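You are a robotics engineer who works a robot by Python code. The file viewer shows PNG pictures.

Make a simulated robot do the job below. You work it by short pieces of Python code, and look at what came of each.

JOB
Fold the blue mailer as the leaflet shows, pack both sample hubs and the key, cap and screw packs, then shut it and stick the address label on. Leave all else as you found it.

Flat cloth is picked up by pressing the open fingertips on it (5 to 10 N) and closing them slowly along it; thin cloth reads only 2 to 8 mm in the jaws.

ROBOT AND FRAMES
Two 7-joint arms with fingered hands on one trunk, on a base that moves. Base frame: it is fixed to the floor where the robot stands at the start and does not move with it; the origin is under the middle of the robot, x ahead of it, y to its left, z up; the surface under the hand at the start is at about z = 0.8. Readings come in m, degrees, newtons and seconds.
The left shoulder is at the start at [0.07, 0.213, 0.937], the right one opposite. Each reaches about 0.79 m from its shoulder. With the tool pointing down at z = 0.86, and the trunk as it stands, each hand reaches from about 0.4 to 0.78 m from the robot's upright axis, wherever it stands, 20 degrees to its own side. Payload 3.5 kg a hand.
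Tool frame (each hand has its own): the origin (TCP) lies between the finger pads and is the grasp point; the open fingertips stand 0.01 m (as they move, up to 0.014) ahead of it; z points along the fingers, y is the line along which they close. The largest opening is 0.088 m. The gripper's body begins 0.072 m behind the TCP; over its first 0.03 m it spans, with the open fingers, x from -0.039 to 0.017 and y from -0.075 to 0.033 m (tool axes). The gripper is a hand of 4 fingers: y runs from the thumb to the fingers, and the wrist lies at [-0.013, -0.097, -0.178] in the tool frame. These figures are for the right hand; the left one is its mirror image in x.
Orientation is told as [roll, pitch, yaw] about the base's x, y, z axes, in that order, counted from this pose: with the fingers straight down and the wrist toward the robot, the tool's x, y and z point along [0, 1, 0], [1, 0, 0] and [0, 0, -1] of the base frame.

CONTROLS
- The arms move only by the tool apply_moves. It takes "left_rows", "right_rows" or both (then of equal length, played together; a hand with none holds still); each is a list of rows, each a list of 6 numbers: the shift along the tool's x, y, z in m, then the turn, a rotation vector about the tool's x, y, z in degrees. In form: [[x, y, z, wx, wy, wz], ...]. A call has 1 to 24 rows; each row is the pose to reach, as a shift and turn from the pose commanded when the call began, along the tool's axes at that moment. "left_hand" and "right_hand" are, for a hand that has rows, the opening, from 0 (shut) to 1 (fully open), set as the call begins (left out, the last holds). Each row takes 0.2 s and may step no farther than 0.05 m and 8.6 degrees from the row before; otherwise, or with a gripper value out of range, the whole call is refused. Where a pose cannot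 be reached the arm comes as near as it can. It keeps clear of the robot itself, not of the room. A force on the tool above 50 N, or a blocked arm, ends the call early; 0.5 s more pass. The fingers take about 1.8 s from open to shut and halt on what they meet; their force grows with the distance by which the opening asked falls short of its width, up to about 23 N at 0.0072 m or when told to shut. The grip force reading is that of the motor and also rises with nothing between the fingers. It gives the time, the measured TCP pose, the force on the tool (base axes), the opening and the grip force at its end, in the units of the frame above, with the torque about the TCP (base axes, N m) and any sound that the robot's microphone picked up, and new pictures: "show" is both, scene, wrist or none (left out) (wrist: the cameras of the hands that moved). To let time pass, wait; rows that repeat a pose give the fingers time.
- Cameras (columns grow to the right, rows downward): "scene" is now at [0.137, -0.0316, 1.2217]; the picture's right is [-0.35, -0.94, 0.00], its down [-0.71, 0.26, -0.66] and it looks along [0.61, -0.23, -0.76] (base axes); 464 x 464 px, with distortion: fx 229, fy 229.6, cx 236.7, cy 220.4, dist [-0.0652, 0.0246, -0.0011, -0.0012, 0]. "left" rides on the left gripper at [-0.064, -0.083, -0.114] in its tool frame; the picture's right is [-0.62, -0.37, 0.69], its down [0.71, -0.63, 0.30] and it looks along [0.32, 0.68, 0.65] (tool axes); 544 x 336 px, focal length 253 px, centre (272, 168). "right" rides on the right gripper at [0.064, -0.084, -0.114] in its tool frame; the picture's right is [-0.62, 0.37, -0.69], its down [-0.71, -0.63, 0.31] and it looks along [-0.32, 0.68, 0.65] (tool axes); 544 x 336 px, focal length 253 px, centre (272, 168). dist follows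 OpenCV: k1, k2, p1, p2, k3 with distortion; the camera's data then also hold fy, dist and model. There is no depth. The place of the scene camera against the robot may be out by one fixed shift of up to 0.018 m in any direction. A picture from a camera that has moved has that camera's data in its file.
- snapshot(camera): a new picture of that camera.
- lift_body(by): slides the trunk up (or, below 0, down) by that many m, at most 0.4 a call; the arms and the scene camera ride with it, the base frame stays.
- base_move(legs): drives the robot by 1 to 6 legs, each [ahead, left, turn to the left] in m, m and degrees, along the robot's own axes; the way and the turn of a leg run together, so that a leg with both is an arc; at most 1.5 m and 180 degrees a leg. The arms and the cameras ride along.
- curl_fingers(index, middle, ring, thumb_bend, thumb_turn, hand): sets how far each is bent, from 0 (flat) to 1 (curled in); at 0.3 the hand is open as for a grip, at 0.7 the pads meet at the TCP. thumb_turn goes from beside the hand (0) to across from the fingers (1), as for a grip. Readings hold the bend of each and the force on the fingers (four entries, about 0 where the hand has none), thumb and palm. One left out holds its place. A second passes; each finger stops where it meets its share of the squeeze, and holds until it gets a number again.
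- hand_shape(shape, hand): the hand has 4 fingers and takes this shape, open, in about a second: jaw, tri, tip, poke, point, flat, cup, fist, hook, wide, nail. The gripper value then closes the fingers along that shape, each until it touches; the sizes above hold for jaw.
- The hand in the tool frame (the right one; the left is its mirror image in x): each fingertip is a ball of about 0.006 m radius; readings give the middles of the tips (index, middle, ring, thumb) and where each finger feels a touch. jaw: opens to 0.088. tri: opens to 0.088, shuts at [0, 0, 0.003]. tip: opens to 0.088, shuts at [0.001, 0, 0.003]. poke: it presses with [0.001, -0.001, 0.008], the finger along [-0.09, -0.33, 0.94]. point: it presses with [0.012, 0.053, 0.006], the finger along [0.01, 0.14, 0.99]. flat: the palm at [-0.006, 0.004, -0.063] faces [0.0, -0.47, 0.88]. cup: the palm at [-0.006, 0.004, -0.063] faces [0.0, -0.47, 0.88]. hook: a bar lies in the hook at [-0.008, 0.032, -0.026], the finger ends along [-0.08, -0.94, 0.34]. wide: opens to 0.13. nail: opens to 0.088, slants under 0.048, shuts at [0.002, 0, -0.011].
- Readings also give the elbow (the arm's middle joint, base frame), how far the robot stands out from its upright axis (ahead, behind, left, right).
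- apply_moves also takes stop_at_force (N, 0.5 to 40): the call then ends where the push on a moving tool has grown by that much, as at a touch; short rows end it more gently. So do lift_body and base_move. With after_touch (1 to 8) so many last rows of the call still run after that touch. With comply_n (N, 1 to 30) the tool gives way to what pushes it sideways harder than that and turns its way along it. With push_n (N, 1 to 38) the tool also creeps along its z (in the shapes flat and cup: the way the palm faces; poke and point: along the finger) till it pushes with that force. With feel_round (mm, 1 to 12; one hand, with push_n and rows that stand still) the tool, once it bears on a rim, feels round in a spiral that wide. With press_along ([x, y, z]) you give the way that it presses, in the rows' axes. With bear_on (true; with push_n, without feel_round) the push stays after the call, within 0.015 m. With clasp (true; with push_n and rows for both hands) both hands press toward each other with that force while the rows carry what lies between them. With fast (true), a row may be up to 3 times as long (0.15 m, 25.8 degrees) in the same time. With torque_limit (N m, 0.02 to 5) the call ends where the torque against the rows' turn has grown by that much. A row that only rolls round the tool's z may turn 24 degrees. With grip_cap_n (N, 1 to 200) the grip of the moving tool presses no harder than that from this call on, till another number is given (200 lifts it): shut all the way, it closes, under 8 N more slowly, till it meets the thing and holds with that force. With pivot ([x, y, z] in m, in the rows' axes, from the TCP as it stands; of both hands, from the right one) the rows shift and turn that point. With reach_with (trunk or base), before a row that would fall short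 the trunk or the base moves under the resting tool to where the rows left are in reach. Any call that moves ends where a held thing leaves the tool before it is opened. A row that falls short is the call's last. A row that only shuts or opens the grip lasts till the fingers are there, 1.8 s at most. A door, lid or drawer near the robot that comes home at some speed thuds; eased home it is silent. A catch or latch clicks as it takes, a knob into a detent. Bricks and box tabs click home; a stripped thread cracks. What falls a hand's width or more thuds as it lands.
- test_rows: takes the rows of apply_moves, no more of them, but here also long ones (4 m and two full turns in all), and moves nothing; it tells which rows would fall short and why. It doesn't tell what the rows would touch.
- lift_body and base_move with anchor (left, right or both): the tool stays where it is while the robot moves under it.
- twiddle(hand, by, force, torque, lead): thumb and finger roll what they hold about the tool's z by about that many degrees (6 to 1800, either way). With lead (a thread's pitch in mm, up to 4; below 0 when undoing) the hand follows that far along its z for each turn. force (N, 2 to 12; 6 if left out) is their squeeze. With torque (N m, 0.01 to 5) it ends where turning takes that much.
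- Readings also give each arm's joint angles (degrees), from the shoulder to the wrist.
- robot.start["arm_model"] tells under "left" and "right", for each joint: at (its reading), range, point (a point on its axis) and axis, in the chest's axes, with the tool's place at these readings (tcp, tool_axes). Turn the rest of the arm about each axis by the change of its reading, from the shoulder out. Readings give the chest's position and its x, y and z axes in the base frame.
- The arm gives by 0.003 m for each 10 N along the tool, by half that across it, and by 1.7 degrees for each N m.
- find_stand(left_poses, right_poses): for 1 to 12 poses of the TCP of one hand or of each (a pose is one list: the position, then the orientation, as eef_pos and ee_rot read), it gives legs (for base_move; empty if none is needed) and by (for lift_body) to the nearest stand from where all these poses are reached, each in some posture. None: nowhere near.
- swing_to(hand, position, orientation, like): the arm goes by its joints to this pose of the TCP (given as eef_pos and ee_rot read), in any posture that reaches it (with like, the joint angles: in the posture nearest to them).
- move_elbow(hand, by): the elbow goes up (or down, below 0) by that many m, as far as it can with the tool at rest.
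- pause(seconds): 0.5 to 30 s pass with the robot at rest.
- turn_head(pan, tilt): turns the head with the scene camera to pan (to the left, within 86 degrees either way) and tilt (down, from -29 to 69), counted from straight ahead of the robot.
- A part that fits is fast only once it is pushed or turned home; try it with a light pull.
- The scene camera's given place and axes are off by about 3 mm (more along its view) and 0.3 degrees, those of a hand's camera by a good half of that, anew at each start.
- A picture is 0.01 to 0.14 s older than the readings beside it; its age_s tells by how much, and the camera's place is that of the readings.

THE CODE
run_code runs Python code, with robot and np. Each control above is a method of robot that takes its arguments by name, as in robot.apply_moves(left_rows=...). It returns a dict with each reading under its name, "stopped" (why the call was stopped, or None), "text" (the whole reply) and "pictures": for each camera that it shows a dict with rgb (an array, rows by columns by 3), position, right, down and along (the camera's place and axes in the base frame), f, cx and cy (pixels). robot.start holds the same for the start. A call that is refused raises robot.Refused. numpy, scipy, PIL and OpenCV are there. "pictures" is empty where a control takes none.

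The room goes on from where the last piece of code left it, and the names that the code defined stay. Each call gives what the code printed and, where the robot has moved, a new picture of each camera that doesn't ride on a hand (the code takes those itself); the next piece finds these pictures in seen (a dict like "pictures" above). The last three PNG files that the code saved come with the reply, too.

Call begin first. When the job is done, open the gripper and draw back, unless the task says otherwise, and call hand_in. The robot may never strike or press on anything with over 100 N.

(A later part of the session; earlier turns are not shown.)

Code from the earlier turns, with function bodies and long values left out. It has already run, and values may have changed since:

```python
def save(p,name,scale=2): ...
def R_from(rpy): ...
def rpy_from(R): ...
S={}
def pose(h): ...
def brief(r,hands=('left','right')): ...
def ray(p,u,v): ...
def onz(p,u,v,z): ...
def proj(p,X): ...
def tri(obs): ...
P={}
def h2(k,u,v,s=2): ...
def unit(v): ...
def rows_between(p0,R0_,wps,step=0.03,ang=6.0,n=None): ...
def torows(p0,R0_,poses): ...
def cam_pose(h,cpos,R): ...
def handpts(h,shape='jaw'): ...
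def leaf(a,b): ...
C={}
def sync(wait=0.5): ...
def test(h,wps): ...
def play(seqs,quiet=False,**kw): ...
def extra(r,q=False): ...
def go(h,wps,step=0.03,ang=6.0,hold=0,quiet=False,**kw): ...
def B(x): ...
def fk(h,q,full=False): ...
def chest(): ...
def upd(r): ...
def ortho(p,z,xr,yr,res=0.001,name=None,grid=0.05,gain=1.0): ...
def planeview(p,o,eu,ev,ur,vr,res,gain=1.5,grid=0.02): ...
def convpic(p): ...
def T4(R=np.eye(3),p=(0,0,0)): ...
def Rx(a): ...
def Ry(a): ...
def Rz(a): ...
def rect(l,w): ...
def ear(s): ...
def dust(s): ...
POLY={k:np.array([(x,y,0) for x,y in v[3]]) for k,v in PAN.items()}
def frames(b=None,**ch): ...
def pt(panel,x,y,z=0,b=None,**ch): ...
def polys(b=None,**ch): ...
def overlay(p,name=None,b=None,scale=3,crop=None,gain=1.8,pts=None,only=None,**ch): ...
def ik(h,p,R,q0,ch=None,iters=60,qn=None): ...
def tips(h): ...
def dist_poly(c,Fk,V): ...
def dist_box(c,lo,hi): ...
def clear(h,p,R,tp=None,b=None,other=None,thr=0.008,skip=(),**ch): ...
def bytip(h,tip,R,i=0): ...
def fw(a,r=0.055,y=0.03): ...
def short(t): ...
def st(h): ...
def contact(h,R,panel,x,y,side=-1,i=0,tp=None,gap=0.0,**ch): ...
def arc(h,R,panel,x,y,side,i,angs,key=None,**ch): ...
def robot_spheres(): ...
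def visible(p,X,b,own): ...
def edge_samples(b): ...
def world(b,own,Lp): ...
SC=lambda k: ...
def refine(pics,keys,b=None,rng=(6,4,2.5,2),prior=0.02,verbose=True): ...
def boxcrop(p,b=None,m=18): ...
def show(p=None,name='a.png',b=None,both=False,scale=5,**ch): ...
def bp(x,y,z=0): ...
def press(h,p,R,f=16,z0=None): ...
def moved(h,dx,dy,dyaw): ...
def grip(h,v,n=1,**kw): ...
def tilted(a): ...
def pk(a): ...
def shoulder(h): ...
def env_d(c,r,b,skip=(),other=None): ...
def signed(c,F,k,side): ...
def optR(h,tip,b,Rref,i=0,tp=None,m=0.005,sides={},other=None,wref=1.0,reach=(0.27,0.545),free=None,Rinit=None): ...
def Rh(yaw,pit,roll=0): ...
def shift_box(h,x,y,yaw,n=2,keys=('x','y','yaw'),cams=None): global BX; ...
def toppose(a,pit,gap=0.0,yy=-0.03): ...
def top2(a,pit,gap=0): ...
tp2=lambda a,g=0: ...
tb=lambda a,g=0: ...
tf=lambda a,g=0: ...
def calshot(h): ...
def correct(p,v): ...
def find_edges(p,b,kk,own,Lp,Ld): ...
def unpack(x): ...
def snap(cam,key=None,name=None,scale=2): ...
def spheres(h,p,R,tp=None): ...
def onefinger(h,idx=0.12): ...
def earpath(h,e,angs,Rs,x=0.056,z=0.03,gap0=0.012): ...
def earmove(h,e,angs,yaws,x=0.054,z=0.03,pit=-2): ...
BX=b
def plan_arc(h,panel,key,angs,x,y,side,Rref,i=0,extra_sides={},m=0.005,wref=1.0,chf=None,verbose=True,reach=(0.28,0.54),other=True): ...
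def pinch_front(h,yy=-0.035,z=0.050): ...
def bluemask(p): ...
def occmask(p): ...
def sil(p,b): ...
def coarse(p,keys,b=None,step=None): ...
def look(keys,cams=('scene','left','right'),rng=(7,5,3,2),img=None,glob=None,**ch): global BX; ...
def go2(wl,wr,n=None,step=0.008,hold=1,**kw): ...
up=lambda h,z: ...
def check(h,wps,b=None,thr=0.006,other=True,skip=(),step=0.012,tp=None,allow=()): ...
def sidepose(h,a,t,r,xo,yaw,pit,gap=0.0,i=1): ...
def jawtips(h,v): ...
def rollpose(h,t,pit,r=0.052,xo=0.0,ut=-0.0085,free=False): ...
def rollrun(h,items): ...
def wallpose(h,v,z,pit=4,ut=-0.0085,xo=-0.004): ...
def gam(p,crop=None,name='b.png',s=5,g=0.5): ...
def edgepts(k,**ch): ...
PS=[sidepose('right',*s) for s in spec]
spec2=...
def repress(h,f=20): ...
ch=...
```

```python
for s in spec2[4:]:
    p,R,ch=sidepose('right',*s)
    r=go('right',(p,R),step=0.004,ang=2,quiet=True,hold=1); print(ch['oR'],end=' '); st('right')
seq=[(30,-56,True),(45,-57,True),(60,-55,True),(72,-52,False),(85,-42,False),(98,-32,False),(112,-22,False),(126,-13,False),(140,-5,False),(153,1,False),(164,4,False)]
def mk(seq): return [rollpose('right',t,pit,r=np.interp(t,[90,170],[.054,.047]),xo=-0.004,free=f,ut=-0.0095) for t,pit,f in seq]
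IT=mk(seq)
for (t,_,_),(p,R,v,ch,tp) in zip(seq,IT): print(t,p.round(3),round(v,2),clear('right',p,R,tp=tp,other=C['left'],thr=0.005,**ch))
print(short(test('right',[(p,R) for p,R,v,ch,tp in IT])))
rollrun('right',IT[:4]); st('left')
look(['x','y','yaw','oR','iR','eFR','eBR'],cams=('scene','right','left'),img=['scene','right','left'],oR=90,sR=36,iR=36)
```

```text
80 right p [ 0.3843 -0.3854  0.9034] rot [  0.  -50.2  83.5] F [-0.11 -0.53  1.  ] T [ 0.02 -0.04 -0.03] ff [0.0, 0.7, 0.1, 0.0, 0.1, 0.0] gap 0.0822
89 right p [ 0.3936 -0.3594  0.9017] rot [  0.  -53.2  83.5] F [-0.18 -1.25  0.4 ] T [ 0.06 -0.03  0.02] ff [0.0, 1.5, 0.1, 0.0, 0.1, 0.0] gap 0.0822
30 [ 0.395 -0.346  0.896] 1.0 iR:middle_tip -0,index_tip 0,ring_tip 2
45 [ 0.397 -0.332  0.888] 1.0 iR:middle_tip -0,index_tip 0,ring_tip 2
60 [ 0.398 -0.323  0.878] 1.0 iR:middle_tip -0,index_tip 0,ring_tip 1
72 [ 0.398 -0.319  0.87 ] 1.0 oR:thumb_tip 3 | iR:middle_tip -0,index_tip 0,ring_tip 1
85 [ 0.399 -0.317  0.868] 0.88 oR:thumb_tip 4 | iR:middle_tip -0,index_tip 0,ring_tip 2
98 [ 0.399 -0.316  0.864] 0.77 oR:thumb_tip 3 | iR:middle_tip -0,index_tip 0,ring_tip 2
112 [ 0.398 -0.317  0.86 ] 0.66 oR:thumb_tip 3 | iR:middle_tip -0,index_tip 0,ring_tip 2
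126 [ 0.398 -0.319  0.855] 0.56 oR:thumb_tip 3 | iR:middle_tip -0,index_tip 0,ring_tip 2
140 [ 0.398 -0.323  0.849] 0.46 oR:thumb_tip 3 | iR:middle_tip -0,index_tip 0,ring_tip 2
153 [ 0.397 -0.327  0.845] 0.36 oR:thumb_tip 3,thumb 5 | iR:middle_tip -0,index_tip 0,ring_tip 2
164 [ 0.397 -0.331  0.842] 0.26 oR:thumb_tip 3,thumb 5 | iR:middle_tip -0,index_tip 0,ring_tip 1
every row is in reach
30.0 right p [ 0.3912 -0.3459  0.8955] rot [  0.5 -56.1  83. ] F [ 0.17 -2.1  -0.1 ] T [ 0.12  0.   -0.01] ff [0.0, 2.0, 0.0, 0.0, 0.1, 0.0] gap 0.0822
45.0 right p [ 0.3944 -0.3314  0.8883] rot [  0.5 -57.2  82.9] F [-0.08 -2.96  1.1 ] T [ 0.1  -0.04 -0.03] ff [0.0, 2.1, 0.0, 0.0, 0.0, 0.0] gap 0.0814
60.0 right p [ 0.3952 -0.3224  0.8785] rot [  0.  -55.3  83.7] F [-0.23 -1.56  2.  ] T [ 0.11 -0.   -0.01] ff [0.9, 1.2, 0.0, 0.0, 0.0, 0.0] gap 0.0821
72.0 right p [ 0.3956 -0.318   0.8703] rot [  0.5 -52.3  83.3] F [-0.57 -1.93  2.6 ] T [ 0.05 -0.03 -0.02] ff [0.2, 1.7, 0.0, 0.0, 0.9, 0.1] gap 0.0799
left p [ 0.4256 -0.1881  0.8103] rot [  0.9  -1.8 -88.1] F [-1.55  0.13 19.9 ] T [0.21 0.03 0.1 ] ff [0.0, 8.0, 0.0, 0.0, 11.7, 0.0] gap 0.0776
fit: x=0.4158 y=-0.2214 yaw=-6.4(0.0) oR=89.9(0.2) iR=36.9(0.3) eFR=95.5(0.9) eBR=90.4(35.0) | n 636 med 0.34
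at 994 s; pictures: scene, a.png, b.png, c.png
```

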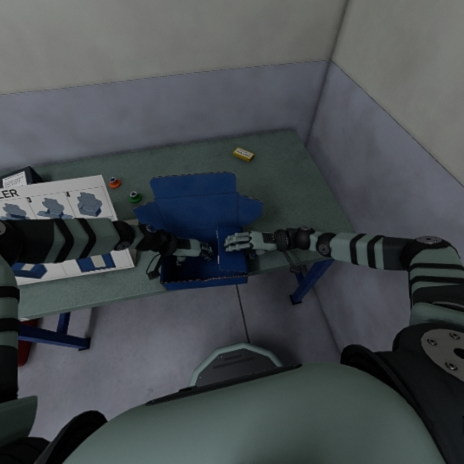

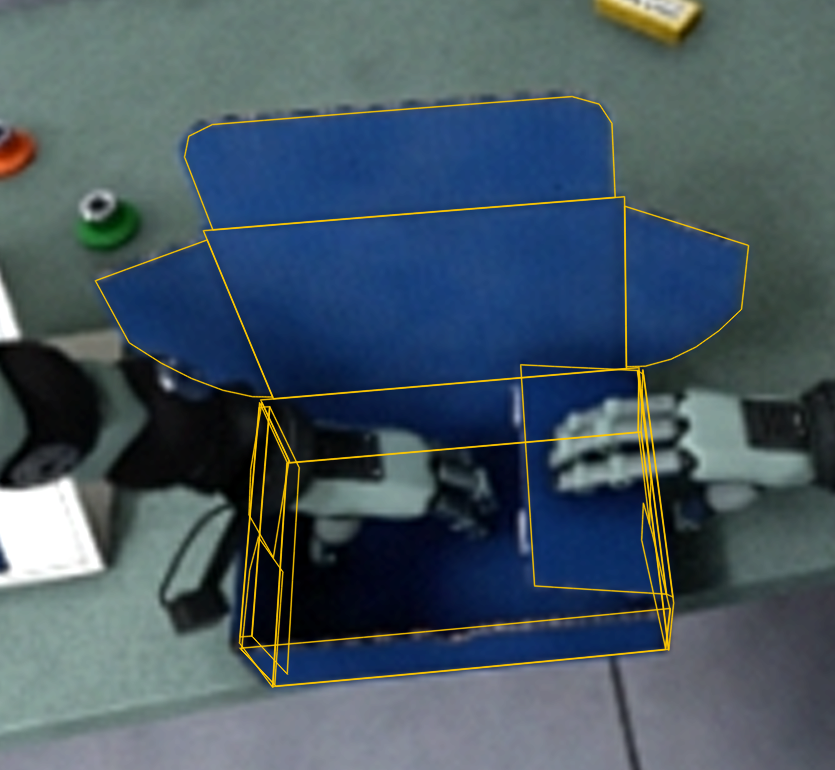

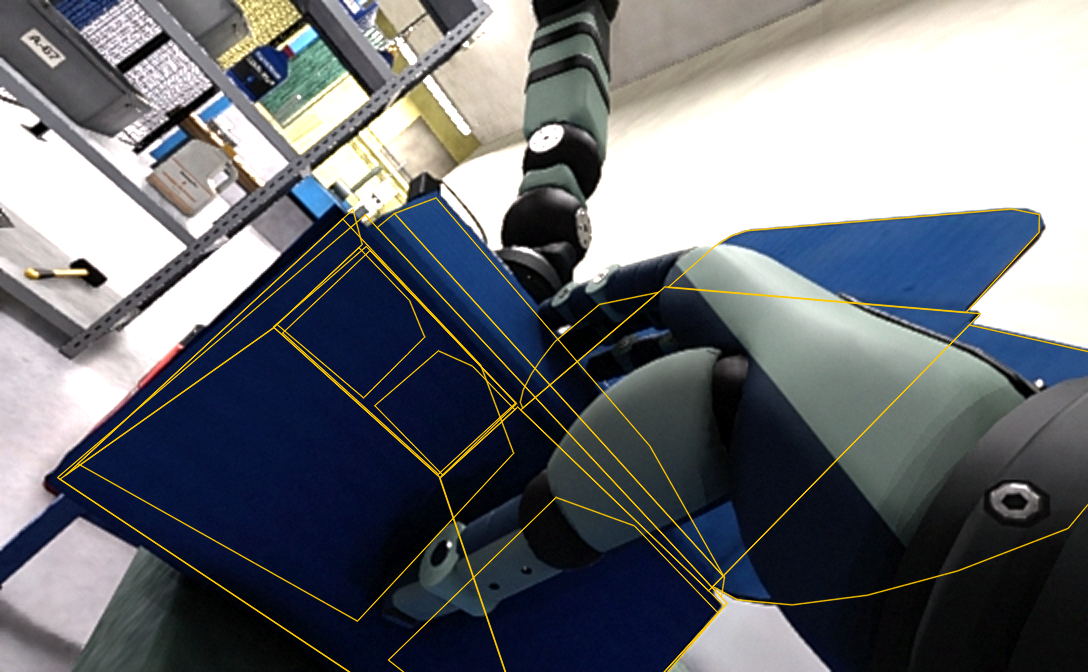

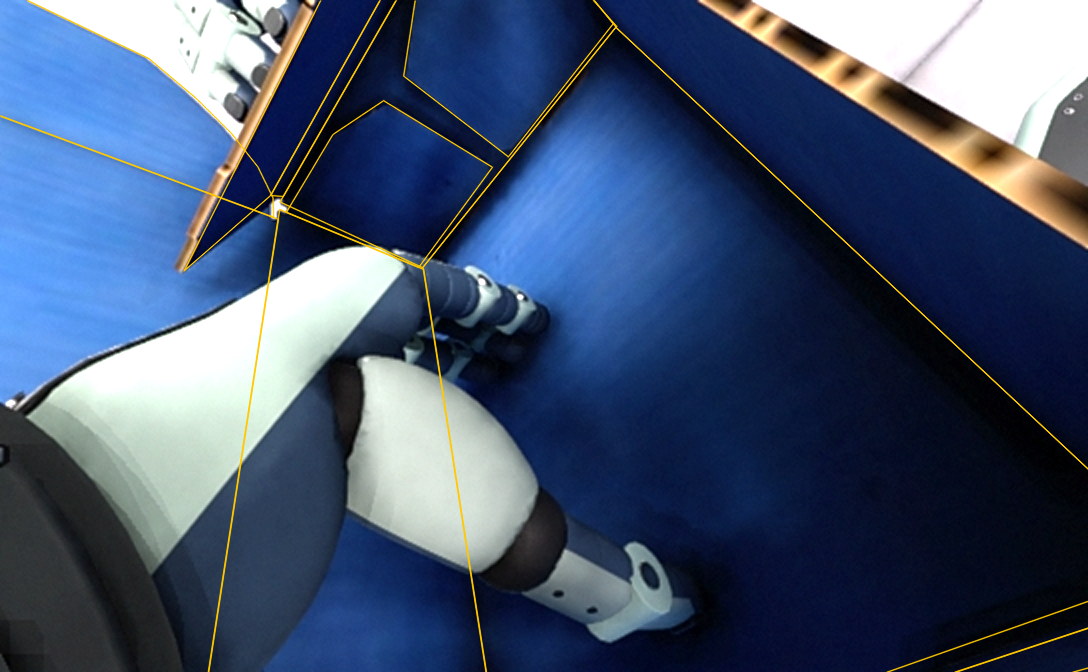

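```python
IT=mk(seq)
ok=rollrun('right',IT[4:]); st('left')
look(['x','y','yaw','oR','iR'],cams=('scene','right','left'),img=['scene','left'],oR=90,sR=82,iR=82)
```

```text
85.0 right p [ 0.396  -0.3185  0.8685] rot [  0.  -42.1  83.5] F [ 0.95 -0.75  1.7 ] T [ 0.04 -0.01 -0.06] ff [0.2, 1.6, 0.1, 0.0, 0.7, 0.0] gap 0.0752
98.0 right p [ 0.3959 -0.3177  0.8649] rot [  0.1 -32.1  83.7] F [-0.5 -0.6  0.4] T [ 0.04 -0.01  0.02] ff [1.0, 0.9, 0.2, 0.1, 2.1, 0.0] gap 0.0681
112.0 right p [ 0.3955 -0.3191  0.8598] rot [  0.  -22.1  83.9] F [-0.71 -0.02 -0.6 ] T [ 0.05 -0.04  0.04] ff [1.0, 0.6, 0.2, 0.0, 1.7, 0.0] gap 0.0568
126.0 right p [ 0.3977 -0.3204  0.8535] rot [  0.3 -13.1  83.8] F [ 0.4  -0.54  0.6 ] T [ 0.06 -0.06 -0.01] ff [0.9, 0.6, 0.4, 0.0, 2.6, 0.1] gap 0.0464
140.0 right p [ 0.3956 -0.3234  0.8502] rot [ 0.  -5.  83.8] F [ 0.75 -0.78  2.7 ] T [0.   0.03 0.  ] ff [1.7, 1.0, 0.4, 0.0, 3.0, 0.1] gap 0.0376
153.0 right p [ 0.3947 -0.3299  0.8447] rot [-0.1  1.2 83.7] F [-0.81 -2.89  2.5 ] T [ 0.01  0.02 -0.03] ff [1.8, 0.7, 0.1, 0.0, 6.3, 0.0] gap 0.0279
164.0 right p [ 0.3954 -0.333   0.843 ] rot [ 0.1  3.7 83.6] F [ 0.26 -3.71  6.1 ] T [ 0.06 -0.04  0.01] ff [5.2, 3.9, 0.0, 0.0, 12.6, 0.0] gap 0.0231
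left p [ 0.4248 -0.1863  0.8103] rot [  1.   -1.7 -88.2] F [-1.13  1.22 19.6 ] T [ 0.31 -0.01  0.07] ff [0.1, 7.6, 0.0, 0.0, 12.2, 0.0] gap 0.0772
fit: x=0.4156 y=-0.2222 yaw=-6.4(0.0) oR=89.2(0.1) iR=75.6(1.2) | n 611 med 0.29
at 1008 s; pictures: scene, a.png, b.png
```

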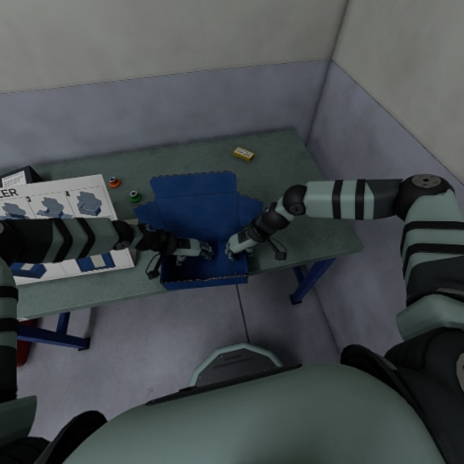

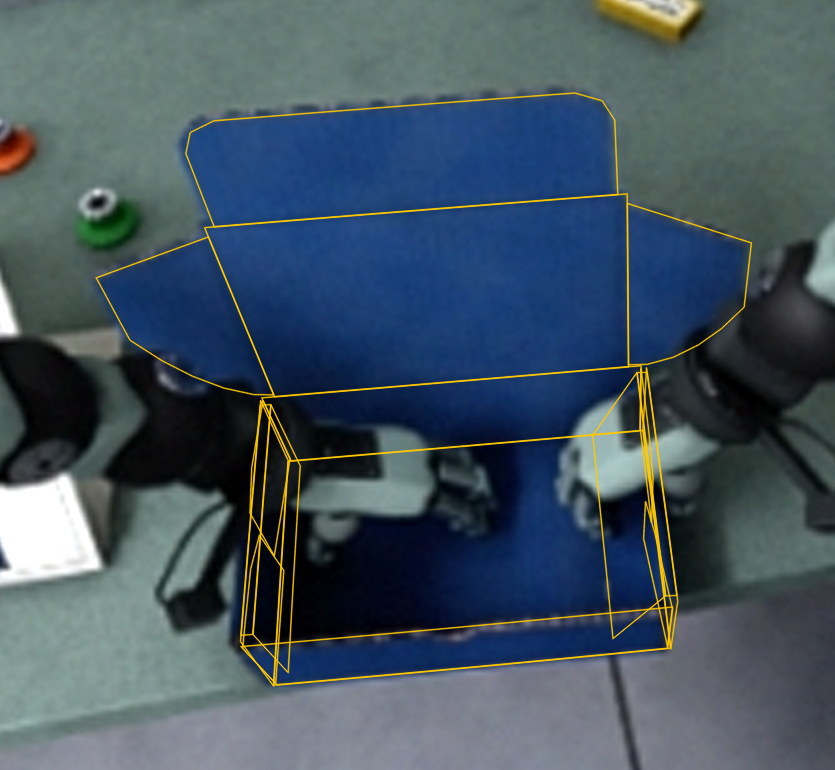

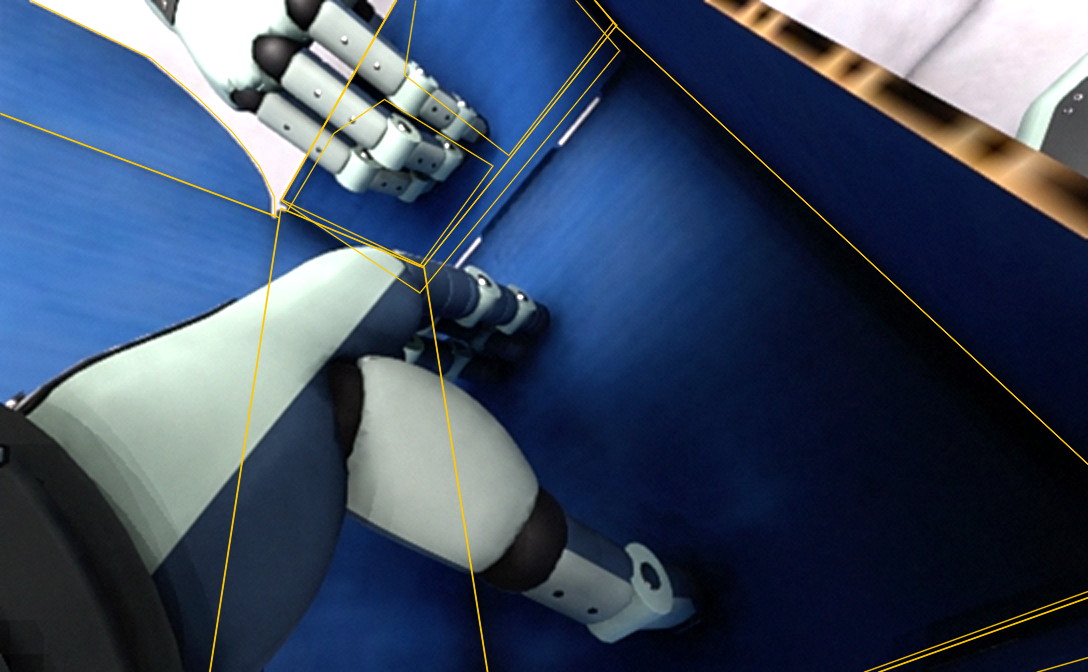

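```python
h='right'
for v in (0.19,0.14):
    r=go(h,wallpose(h,v,0.039),step=0.003,ang=3,quiet=True,hold=2,right_hand=v); st(h)
grip(h,0.0,4); st(h)
def rock(h,pits,z=0.039):
    sg=1 if h=='left' else -1
    for pit in pits:
        R=Rh(BX['yaw']-sg*90,pit); th=bp(-0.004,sg*(0.121+0.0085),z)
        r=go(h,(th-R@tips(h)[3],R),step=0.003,ang=2,quiet=True,hold=2); print(pit,end=' '); st(h)
        if r['stopped']: break
rock(h,[-2,-8,-13])
st('left'); show(snap('left'),'a.png',oR=90,sR=90,iR=88)
```

```text
right p [ 0.3954 -0.3336  0.8423] rot [ 0.3  3.6 83.9] F [-1.65  2.45  0.2 ] T [0.01 0.06 0.07] ff [5.8, 3.6, 1.4, 0.0, 8.7, 0.0] gap 0.0197
right p [ 0.395  -0.3344  0.8426] rot [ 0.2  3.5 83.9] F [-2.48  5.35  0.2 ] T [0.1  0.01 0.06] ff [9.9, 6.8, 1.7, 0.0, 14.3, 0.0] gap 0.0175
right p [ 0.3958 -0.3345  0.8428] rot [ 0.2  3.5 83.7] F [-1.35  1.89  0.1 ] T [ 0.09 -0.03  0.07] ff [11.7, 6.1, 2.6, 0.1, 18.0, 0.0] gap 0.016
-2 right p [ 0.3955 -0.3374  0.8431] rot [ 0.2 -2.  83.8] F [-0.64 -2.65 -0.6 ] T [-0.05  0.    0.01] ff [8.5, 4.0, 1.6, 0.0, 17.0, 0.0] gap 0.0144
-8 right p [ 0.396  -0.3395  0.8423] rot [-0.  -8.  83.7] F [ 0.29  1.78 -1.5 ] T [-0.01  0.01  0.02] ff [11.4, 4.9, 2.7, 0.0, 16.6, 0.0] gap 0.0093
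-13 right p [ 0.3946 -0.3399  0.8432] rot [  0.  -12.9  84.1] F [-0.35  5.93 -1.1 ] T [-0.1   0.04  0.14] ff [12.5, 6.2, 4.1, 0.0, 16.5, 0.0] gap 0.0093
left p [ 0.4266 -0.1857  0.8108] rot [  0.9  -1.7 -88.1] F [-2.03 -0.57 20.7 ] T [ 0.34 -0.02  0.14] ff [0.1, 7.2, 0.0, 0.1, 13.3, 0.0] gap 0.0773
at 1021 s; pictures: scene, a.png
```

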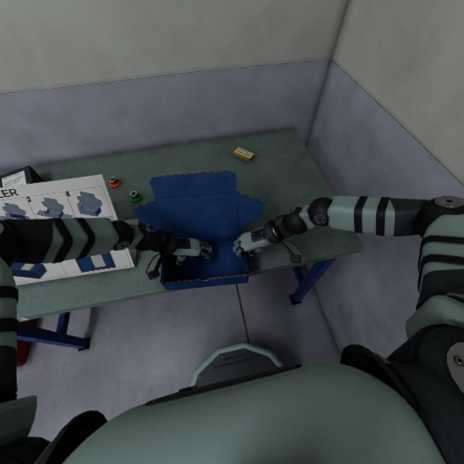

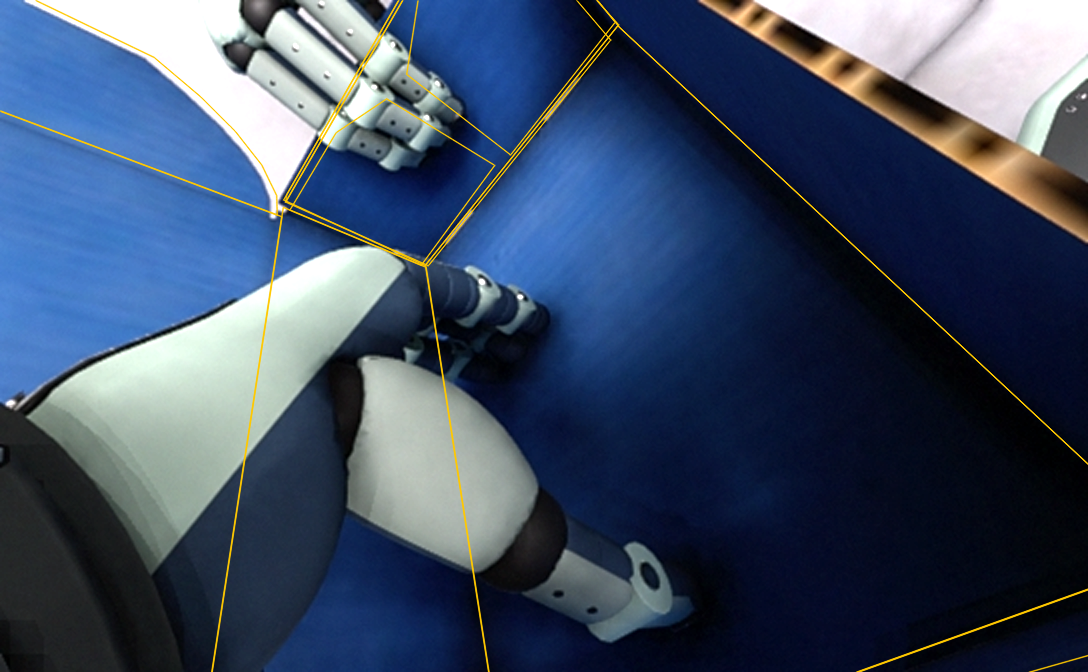

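```python
S['heard']=None
rock(h,[-18,-10,-2,6]); print(S.get('heard'))
p=snap('left'); gam(p,(160,0,340,160),'a.png',5,0.6)
```

```text
-18 right p [ 0.3944 -0.3422  0.8429] rot [ -0.  -17.7  84.1] F [ 0.54  4.97 -1.7 ] T [-0.18  0.08  0.13] ff [12.3, 5.9, 5.4, 0.0, 18.8, 0.1] gap 0.0084
-10 right p [ 0.3962 -0.3393  0.844 ] rot [  0.1 -10.2  83.8] F [0.74 2.67 0.7 ] T [-0.06  0.08  0.02] ff [12.5, 5.4, 3.9, 0.0, 17.7, 0.1] gap 0.0059
-2 right p [ 0.3978 -0.3408  0.8436] rot [ 0.1 -2.1 83.6] F [1.64 2.22 0.6 ] T [0.01 0.01 0.  ] ff [12.2, 5.3, 2.4, 0.0, 17.7, 0.0] gap 0.0055
6 right p [ 0.3954 -0.339   0.8426] rot [ 0.   5.9 83.6] F [ 2.03  1.17 -0.5 ] T [ 0.08 -0.02 -0.02] ff [13.5, 5.8, 1.3, 0.0, 19.1, 0.0] gap 0.0054
None
at 1030 s; pictures: scene, a.png
```

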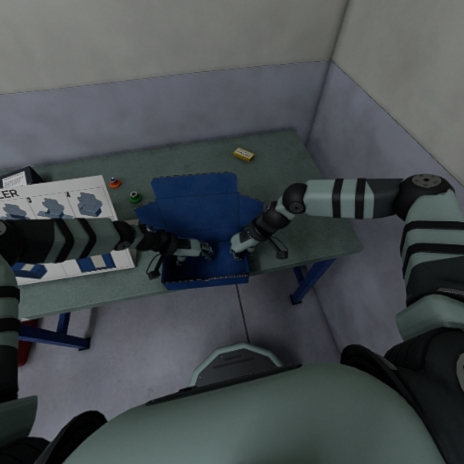

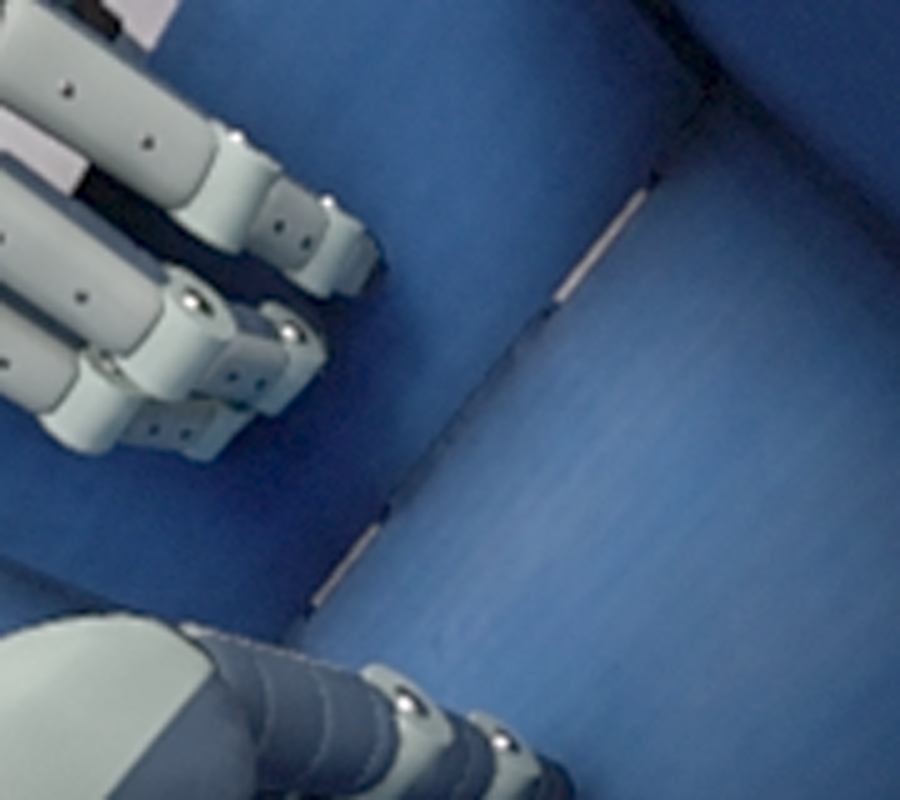

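```python
for v in (0.12,0.2,0.35):
    r=grip(h,v,3); st(h); print(S.get('heard'))
p=snap('left'); gam(p,(160,0,340,160),'a.png',5,0.6)
look(['x','y','yaw','oR'],cams=('scene','right','left'),img=[],oR=90,sR=90,iR=88); show(P['last_scene'],'b.png',both=True)
```

```text
>> heard: click, click
right p [ 0.395  -0.3397  0.8429] rot [ 0.   5.9 83.7] F [1.45 1.58 0.  ] T [ 0.06 -0.01  0.  ] ff [0.9, 0.2, 0.2, 0.0, 0.2, 0.0] gap 0.0121
click, click
right p [ 0.3957 -0.3406  0.8416] rot [ 0.2  5.9 83.7] F [-0.44 -0.38  1.  ] T [-0.01 -0.    0.01] ff [0.0, 0.0, 0.0, 0.0, 0.0, 0.0] gap 0.0185
click, click
right p [ 0.3957 -0.3403  0.8417] rot [ 0.2  5.9 83.7] F [ 0.45 -0.23 -0.7 ] T [-0.02  0.02  0.04] ff [0.0, 0.1, 0.0, 0.0, 0.1, 0.1] gap 0.0312
click, click
fit: x=0.4170 y=-0.2245 yaw=-5.9(0.0) oR=88.7(0.1) | n 620 med 0.49
at 1040 s; pictures: scene, a.png, b.png
```

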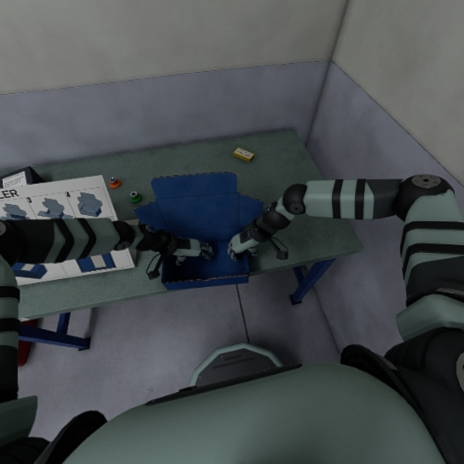

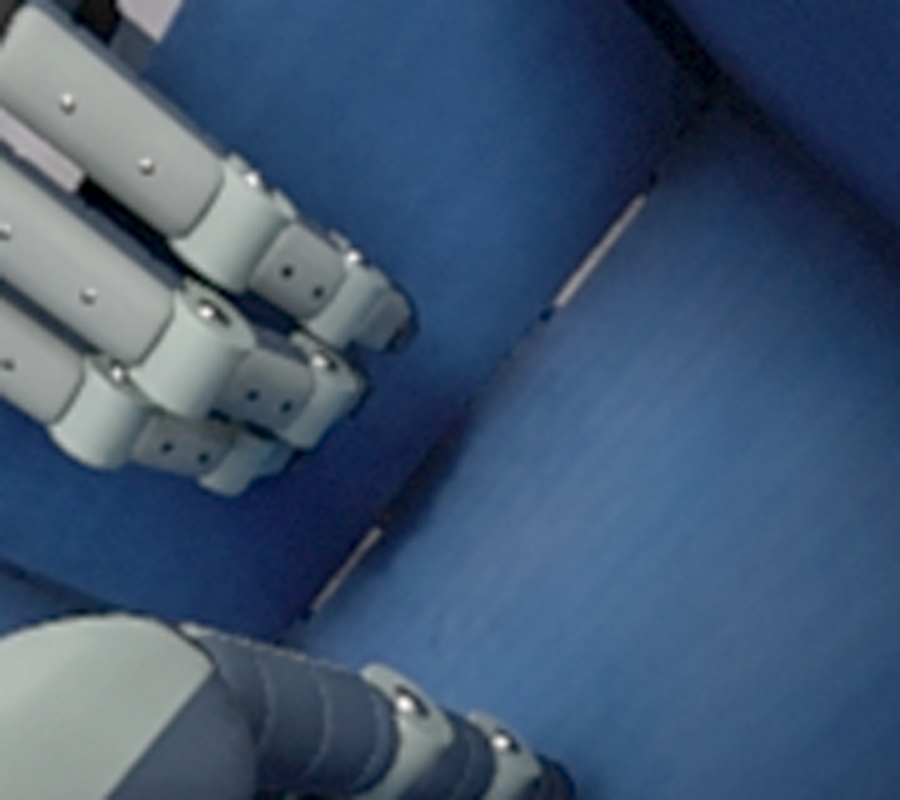

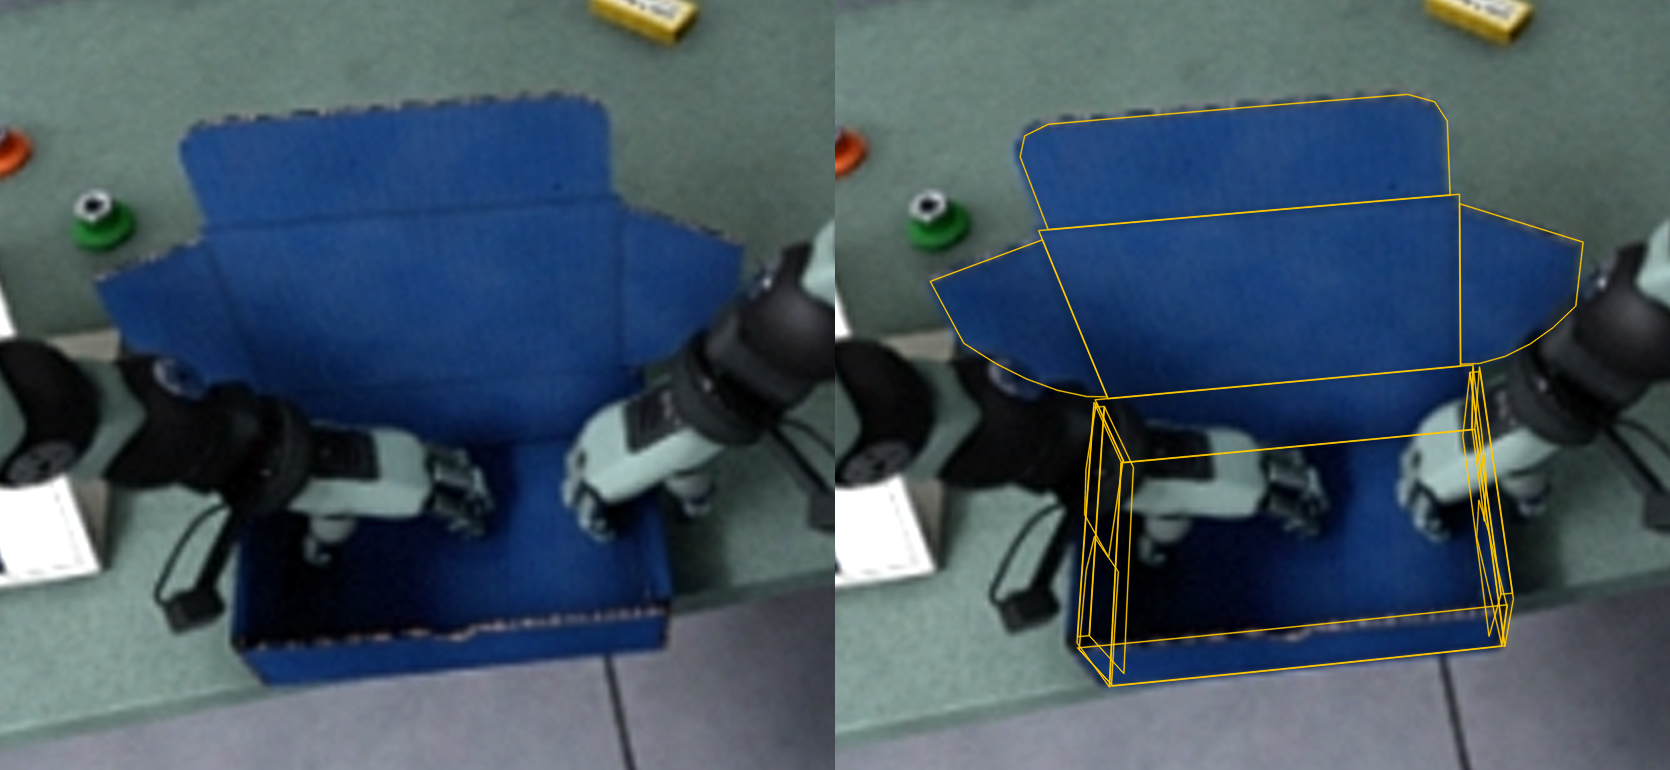

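```python
S['heard']=None
sync()
go('left',up('left',0.02),step=0.005,quiet=True)
w=[up('left',0.10)]
if check('left',w): go('left',w,hold=1,left_hand=0.4)
look(['x','y','yaw','oR','oL','front','back','lid','dL','dR','tuck'],cams=('scene','right','left'),img=['scene','left'])
p=P['last_right']; gam(p,None,'c.png',2,0.5)
```

```text
every row is in reach 
t=1046.3 stop=None
 left p=[ 0.4261 -0.1843  0.9221] rot=[  0.5  -1.8 -88.2] F=[-0.73 -0.44 -0.3 ] gap=0.0359 gf=0.1 err=[-0.4  2.2 -9.1] 0.6
fit: x=0.4164 y=-0.2234 yaw=-6.3(0.0) oR=89.0(0.1) oL=88.3(0.2) front=87.9(0.1) back=86.8(0.5) lid=0.0(0.7) dL=-5.4(3.9) dR=11.0(0.6) tuck=-1.3(1.0) | n 872 med 0.36
at 1046 s; pictures: scene, a.png, b.png, c.png
```

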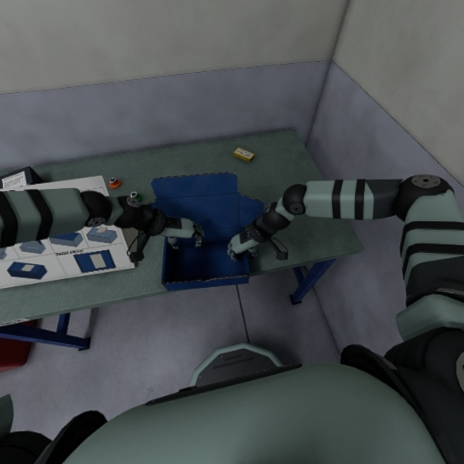

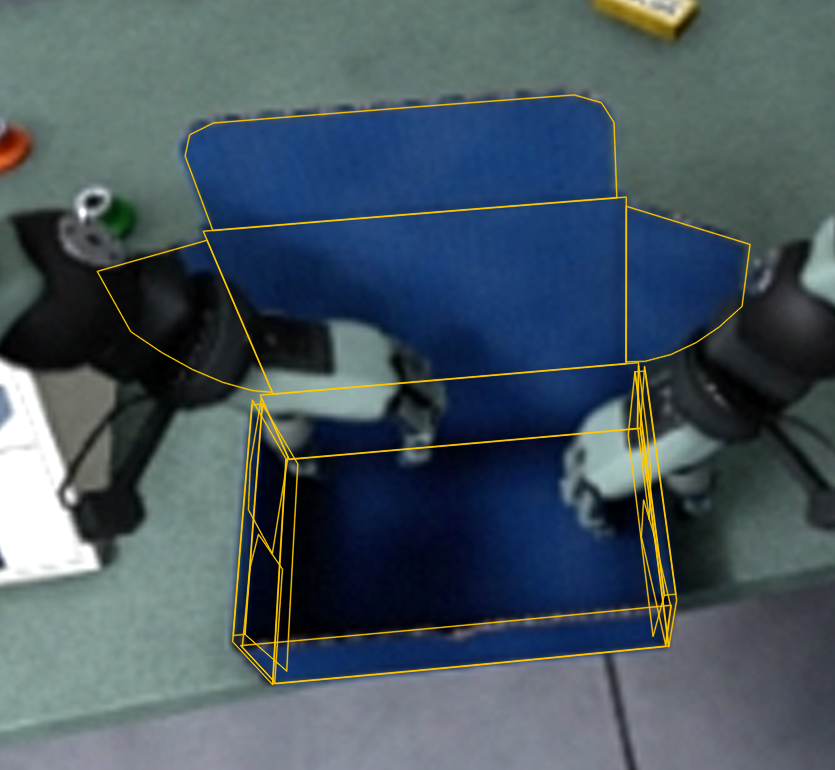

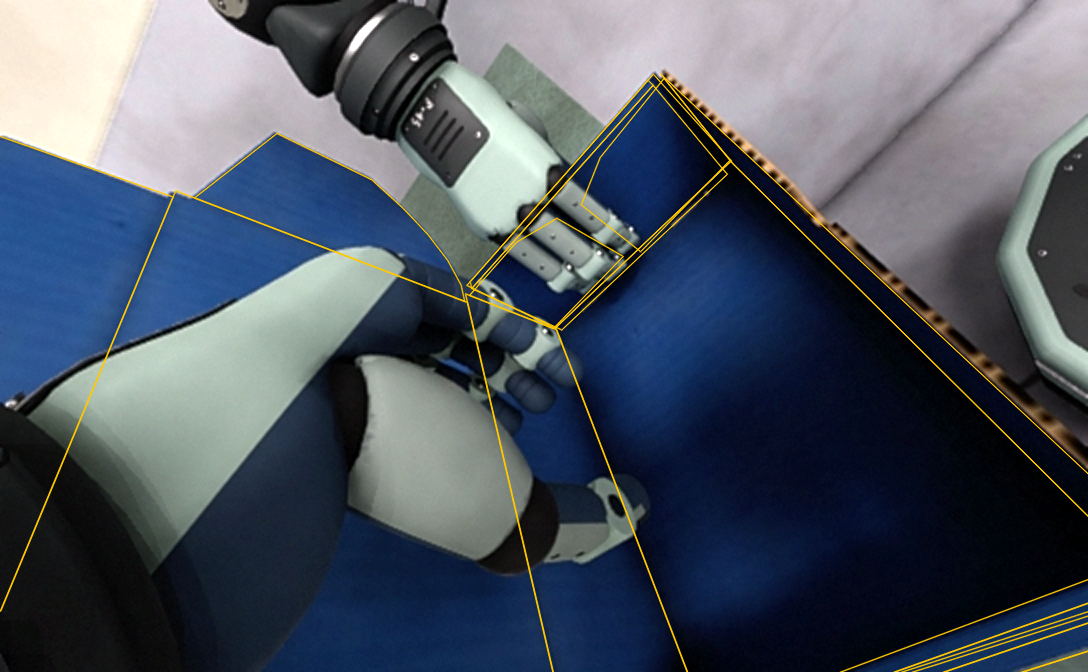

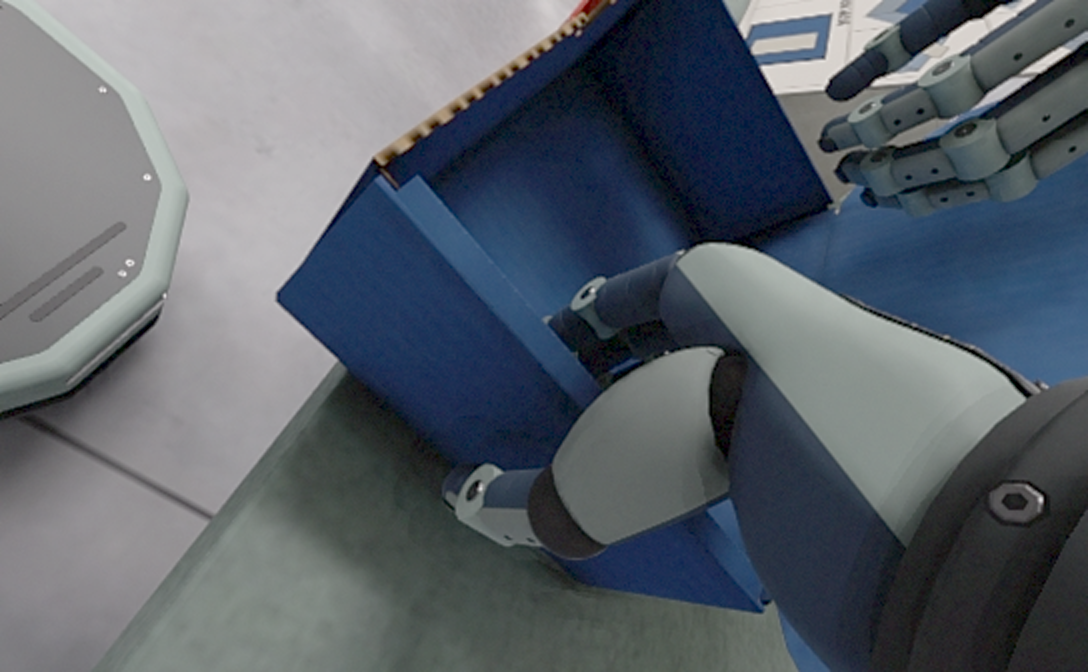

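```python
gam(P['last_right'],(260,0,440,140),'c.png',5,0.35)
sync()
RL=Rh(BX['yaw']-90,0); pl=bp(-0.012,0.119,0.055)
w=[(pl+[0,0,0.06],RL),(pl,RL)]
ok=check('left',w)
if ok:
    go('left',w,step=0.015,hold=1)
    RR=Rh(BX['yaw']+90,0); pr=bp(-0.012,-0.119,0.055)
    go('right',(pr,RR),step=0.008,hold=1)
    r=play({'left':[C['left']]*4,'right':[C['right']]*4},left_hand=0.0,right_hand=0.0,grip_cap_n=8)
    dx,dy,dyaw=0.50-BX['x'],-0.285-BX['y'],-BX['yaw']
    wl=moved('left',dx,dy,dyaw);wr=moved('right',dx,dy,dyaw)
    print(wl[0],wr[0],short(test('left',[wl])),short(test('right',[wr])),clear('left',*wl,thr=0.03,skip=list(POLY)))
```

```text
every row is in reach 
t=1049.3 stop=None
 left p=[ 0.4187 -0.101   0.8568] rot=[  0.    0.  -96.2] F=[0.03 0.41 0.5 ] gap=0.0358 gf=0.1 err=[ 1.1  2.8 -0.2] 0.1
t=1050.7 stop=None
 right p=[ 0.3915 -0.3412  0.8576] rot=[-0.3 -0.1 83.6] F=[-0.55 -0.91 -0.4 ] gap=0.0312 gf=0.0 err=[ 0.1 -0.8  0.6] 0.3
t=1053.7 stop=None
 left p=[ 0.4187 -0.1009  0.8568] rot=[  0.1  -0.1 -96.3] F=[ 0.18  0.13 -0.5 ] gap=0.0106 gf=8.3 err=[ 1.1  2.9 -0.2] 0.1
 right p=[ 0.3917 -0.3411  0.8576] rot=[-0.3 -0.1 83.6] F=[1.23 0.52 0.5 ] gap=0.0079 gf=8.7 err=[ 0.3 -0.7  0.6] 0.3
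  >> heard: click, click
[ 0.488 -0.166  0.857] [ 0.488 -0.404  0.857] every row is in reach every row is in reach
at 1054 s; pictures: scene, c.png
```

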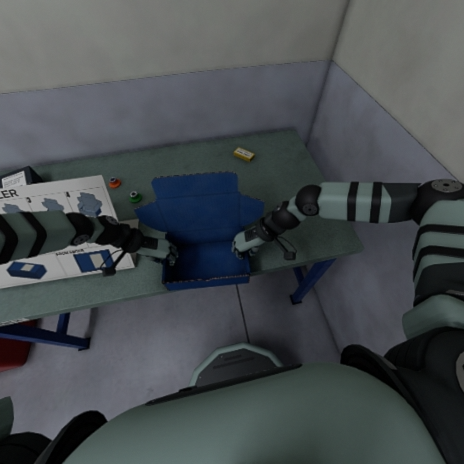

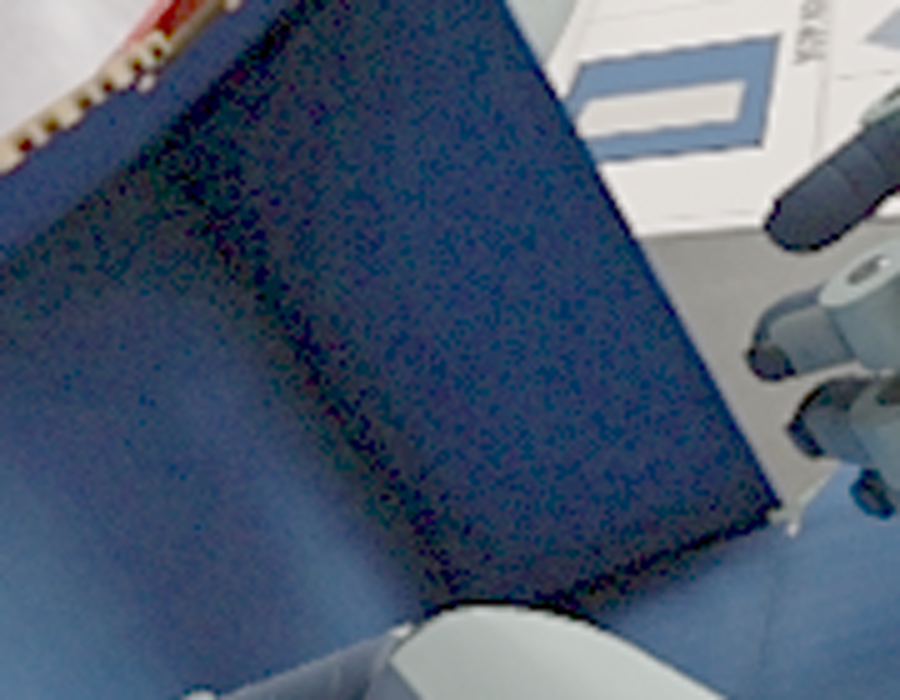

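```python
S['heard']=None
ws=[(moved('left',dx*t,dy*t,dyaw*t),moved('right',dx*t,dy*t,dyaw*t)) for t in (0.25,0.5,0.75,1)]
r=go2([(a[0]+[0,0,0.001],a[1]) for a,b in ws],[(b[0]+[0,0,0.001],b[1]) for a,b in ws],step=0.006,hold=2)
BX.update(x=0.5,y=-0.285,yaw=0)
for h in('right','left'):
    for v in (0.14,0.2,0.35):
        S['heard']=None; r=grip(h,v,3); print(h,v,S[h+'_finger_gap'],S['heard'])
look(['x','y','yaw','oR','oL','front','back','lid','dL','dR','tuck'],cams=('scene','right','left'),img=['scene'])
gam(P['last_right'],None,'b.png',2,0.5);gam(P['last_left'],None,'c.png',2,0.5)
```

```text
t=1058.5 stop=None
 left p=[ 0.4878 -0.1652  0.8575] rot=[ -0.1  -0.3 -90.2] F=[-0.4  -2.31  0.  ] gap=0.0121 gf=8.0 err=[-0.2  0.8 -0.5] 0.4
 right p=[ 0.4865 -0.405   0.8593] rot=[-0.2  0.3 89.8] F=[ 0.23  2.68 -0.8 ] gap=0.0081 gf=7.3 err=[-1.5 -1.   1.3] 0.4
right 0.14 0.0119 None
right 0.2 0.0178 None
right 0.35 0.029 None
left 0.14 0.0121 None
left 0.2 0.0187 None
left 0.35 0.0308 None
fit: x=0.4932 y=-0.2849 yaw=0.2(0.0) oR=88.5(0.1) oL=89.4(0.2) front=93.1(0.1) back=78.6(0.5) lid=11.4(0.8) dL=1.0(0.6) dR=10.5(0.6) tuck=-10.6(1.2) | n 945 med 0.68
at 1065 s; pictures: scene, a.png, b.png, c.png
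```

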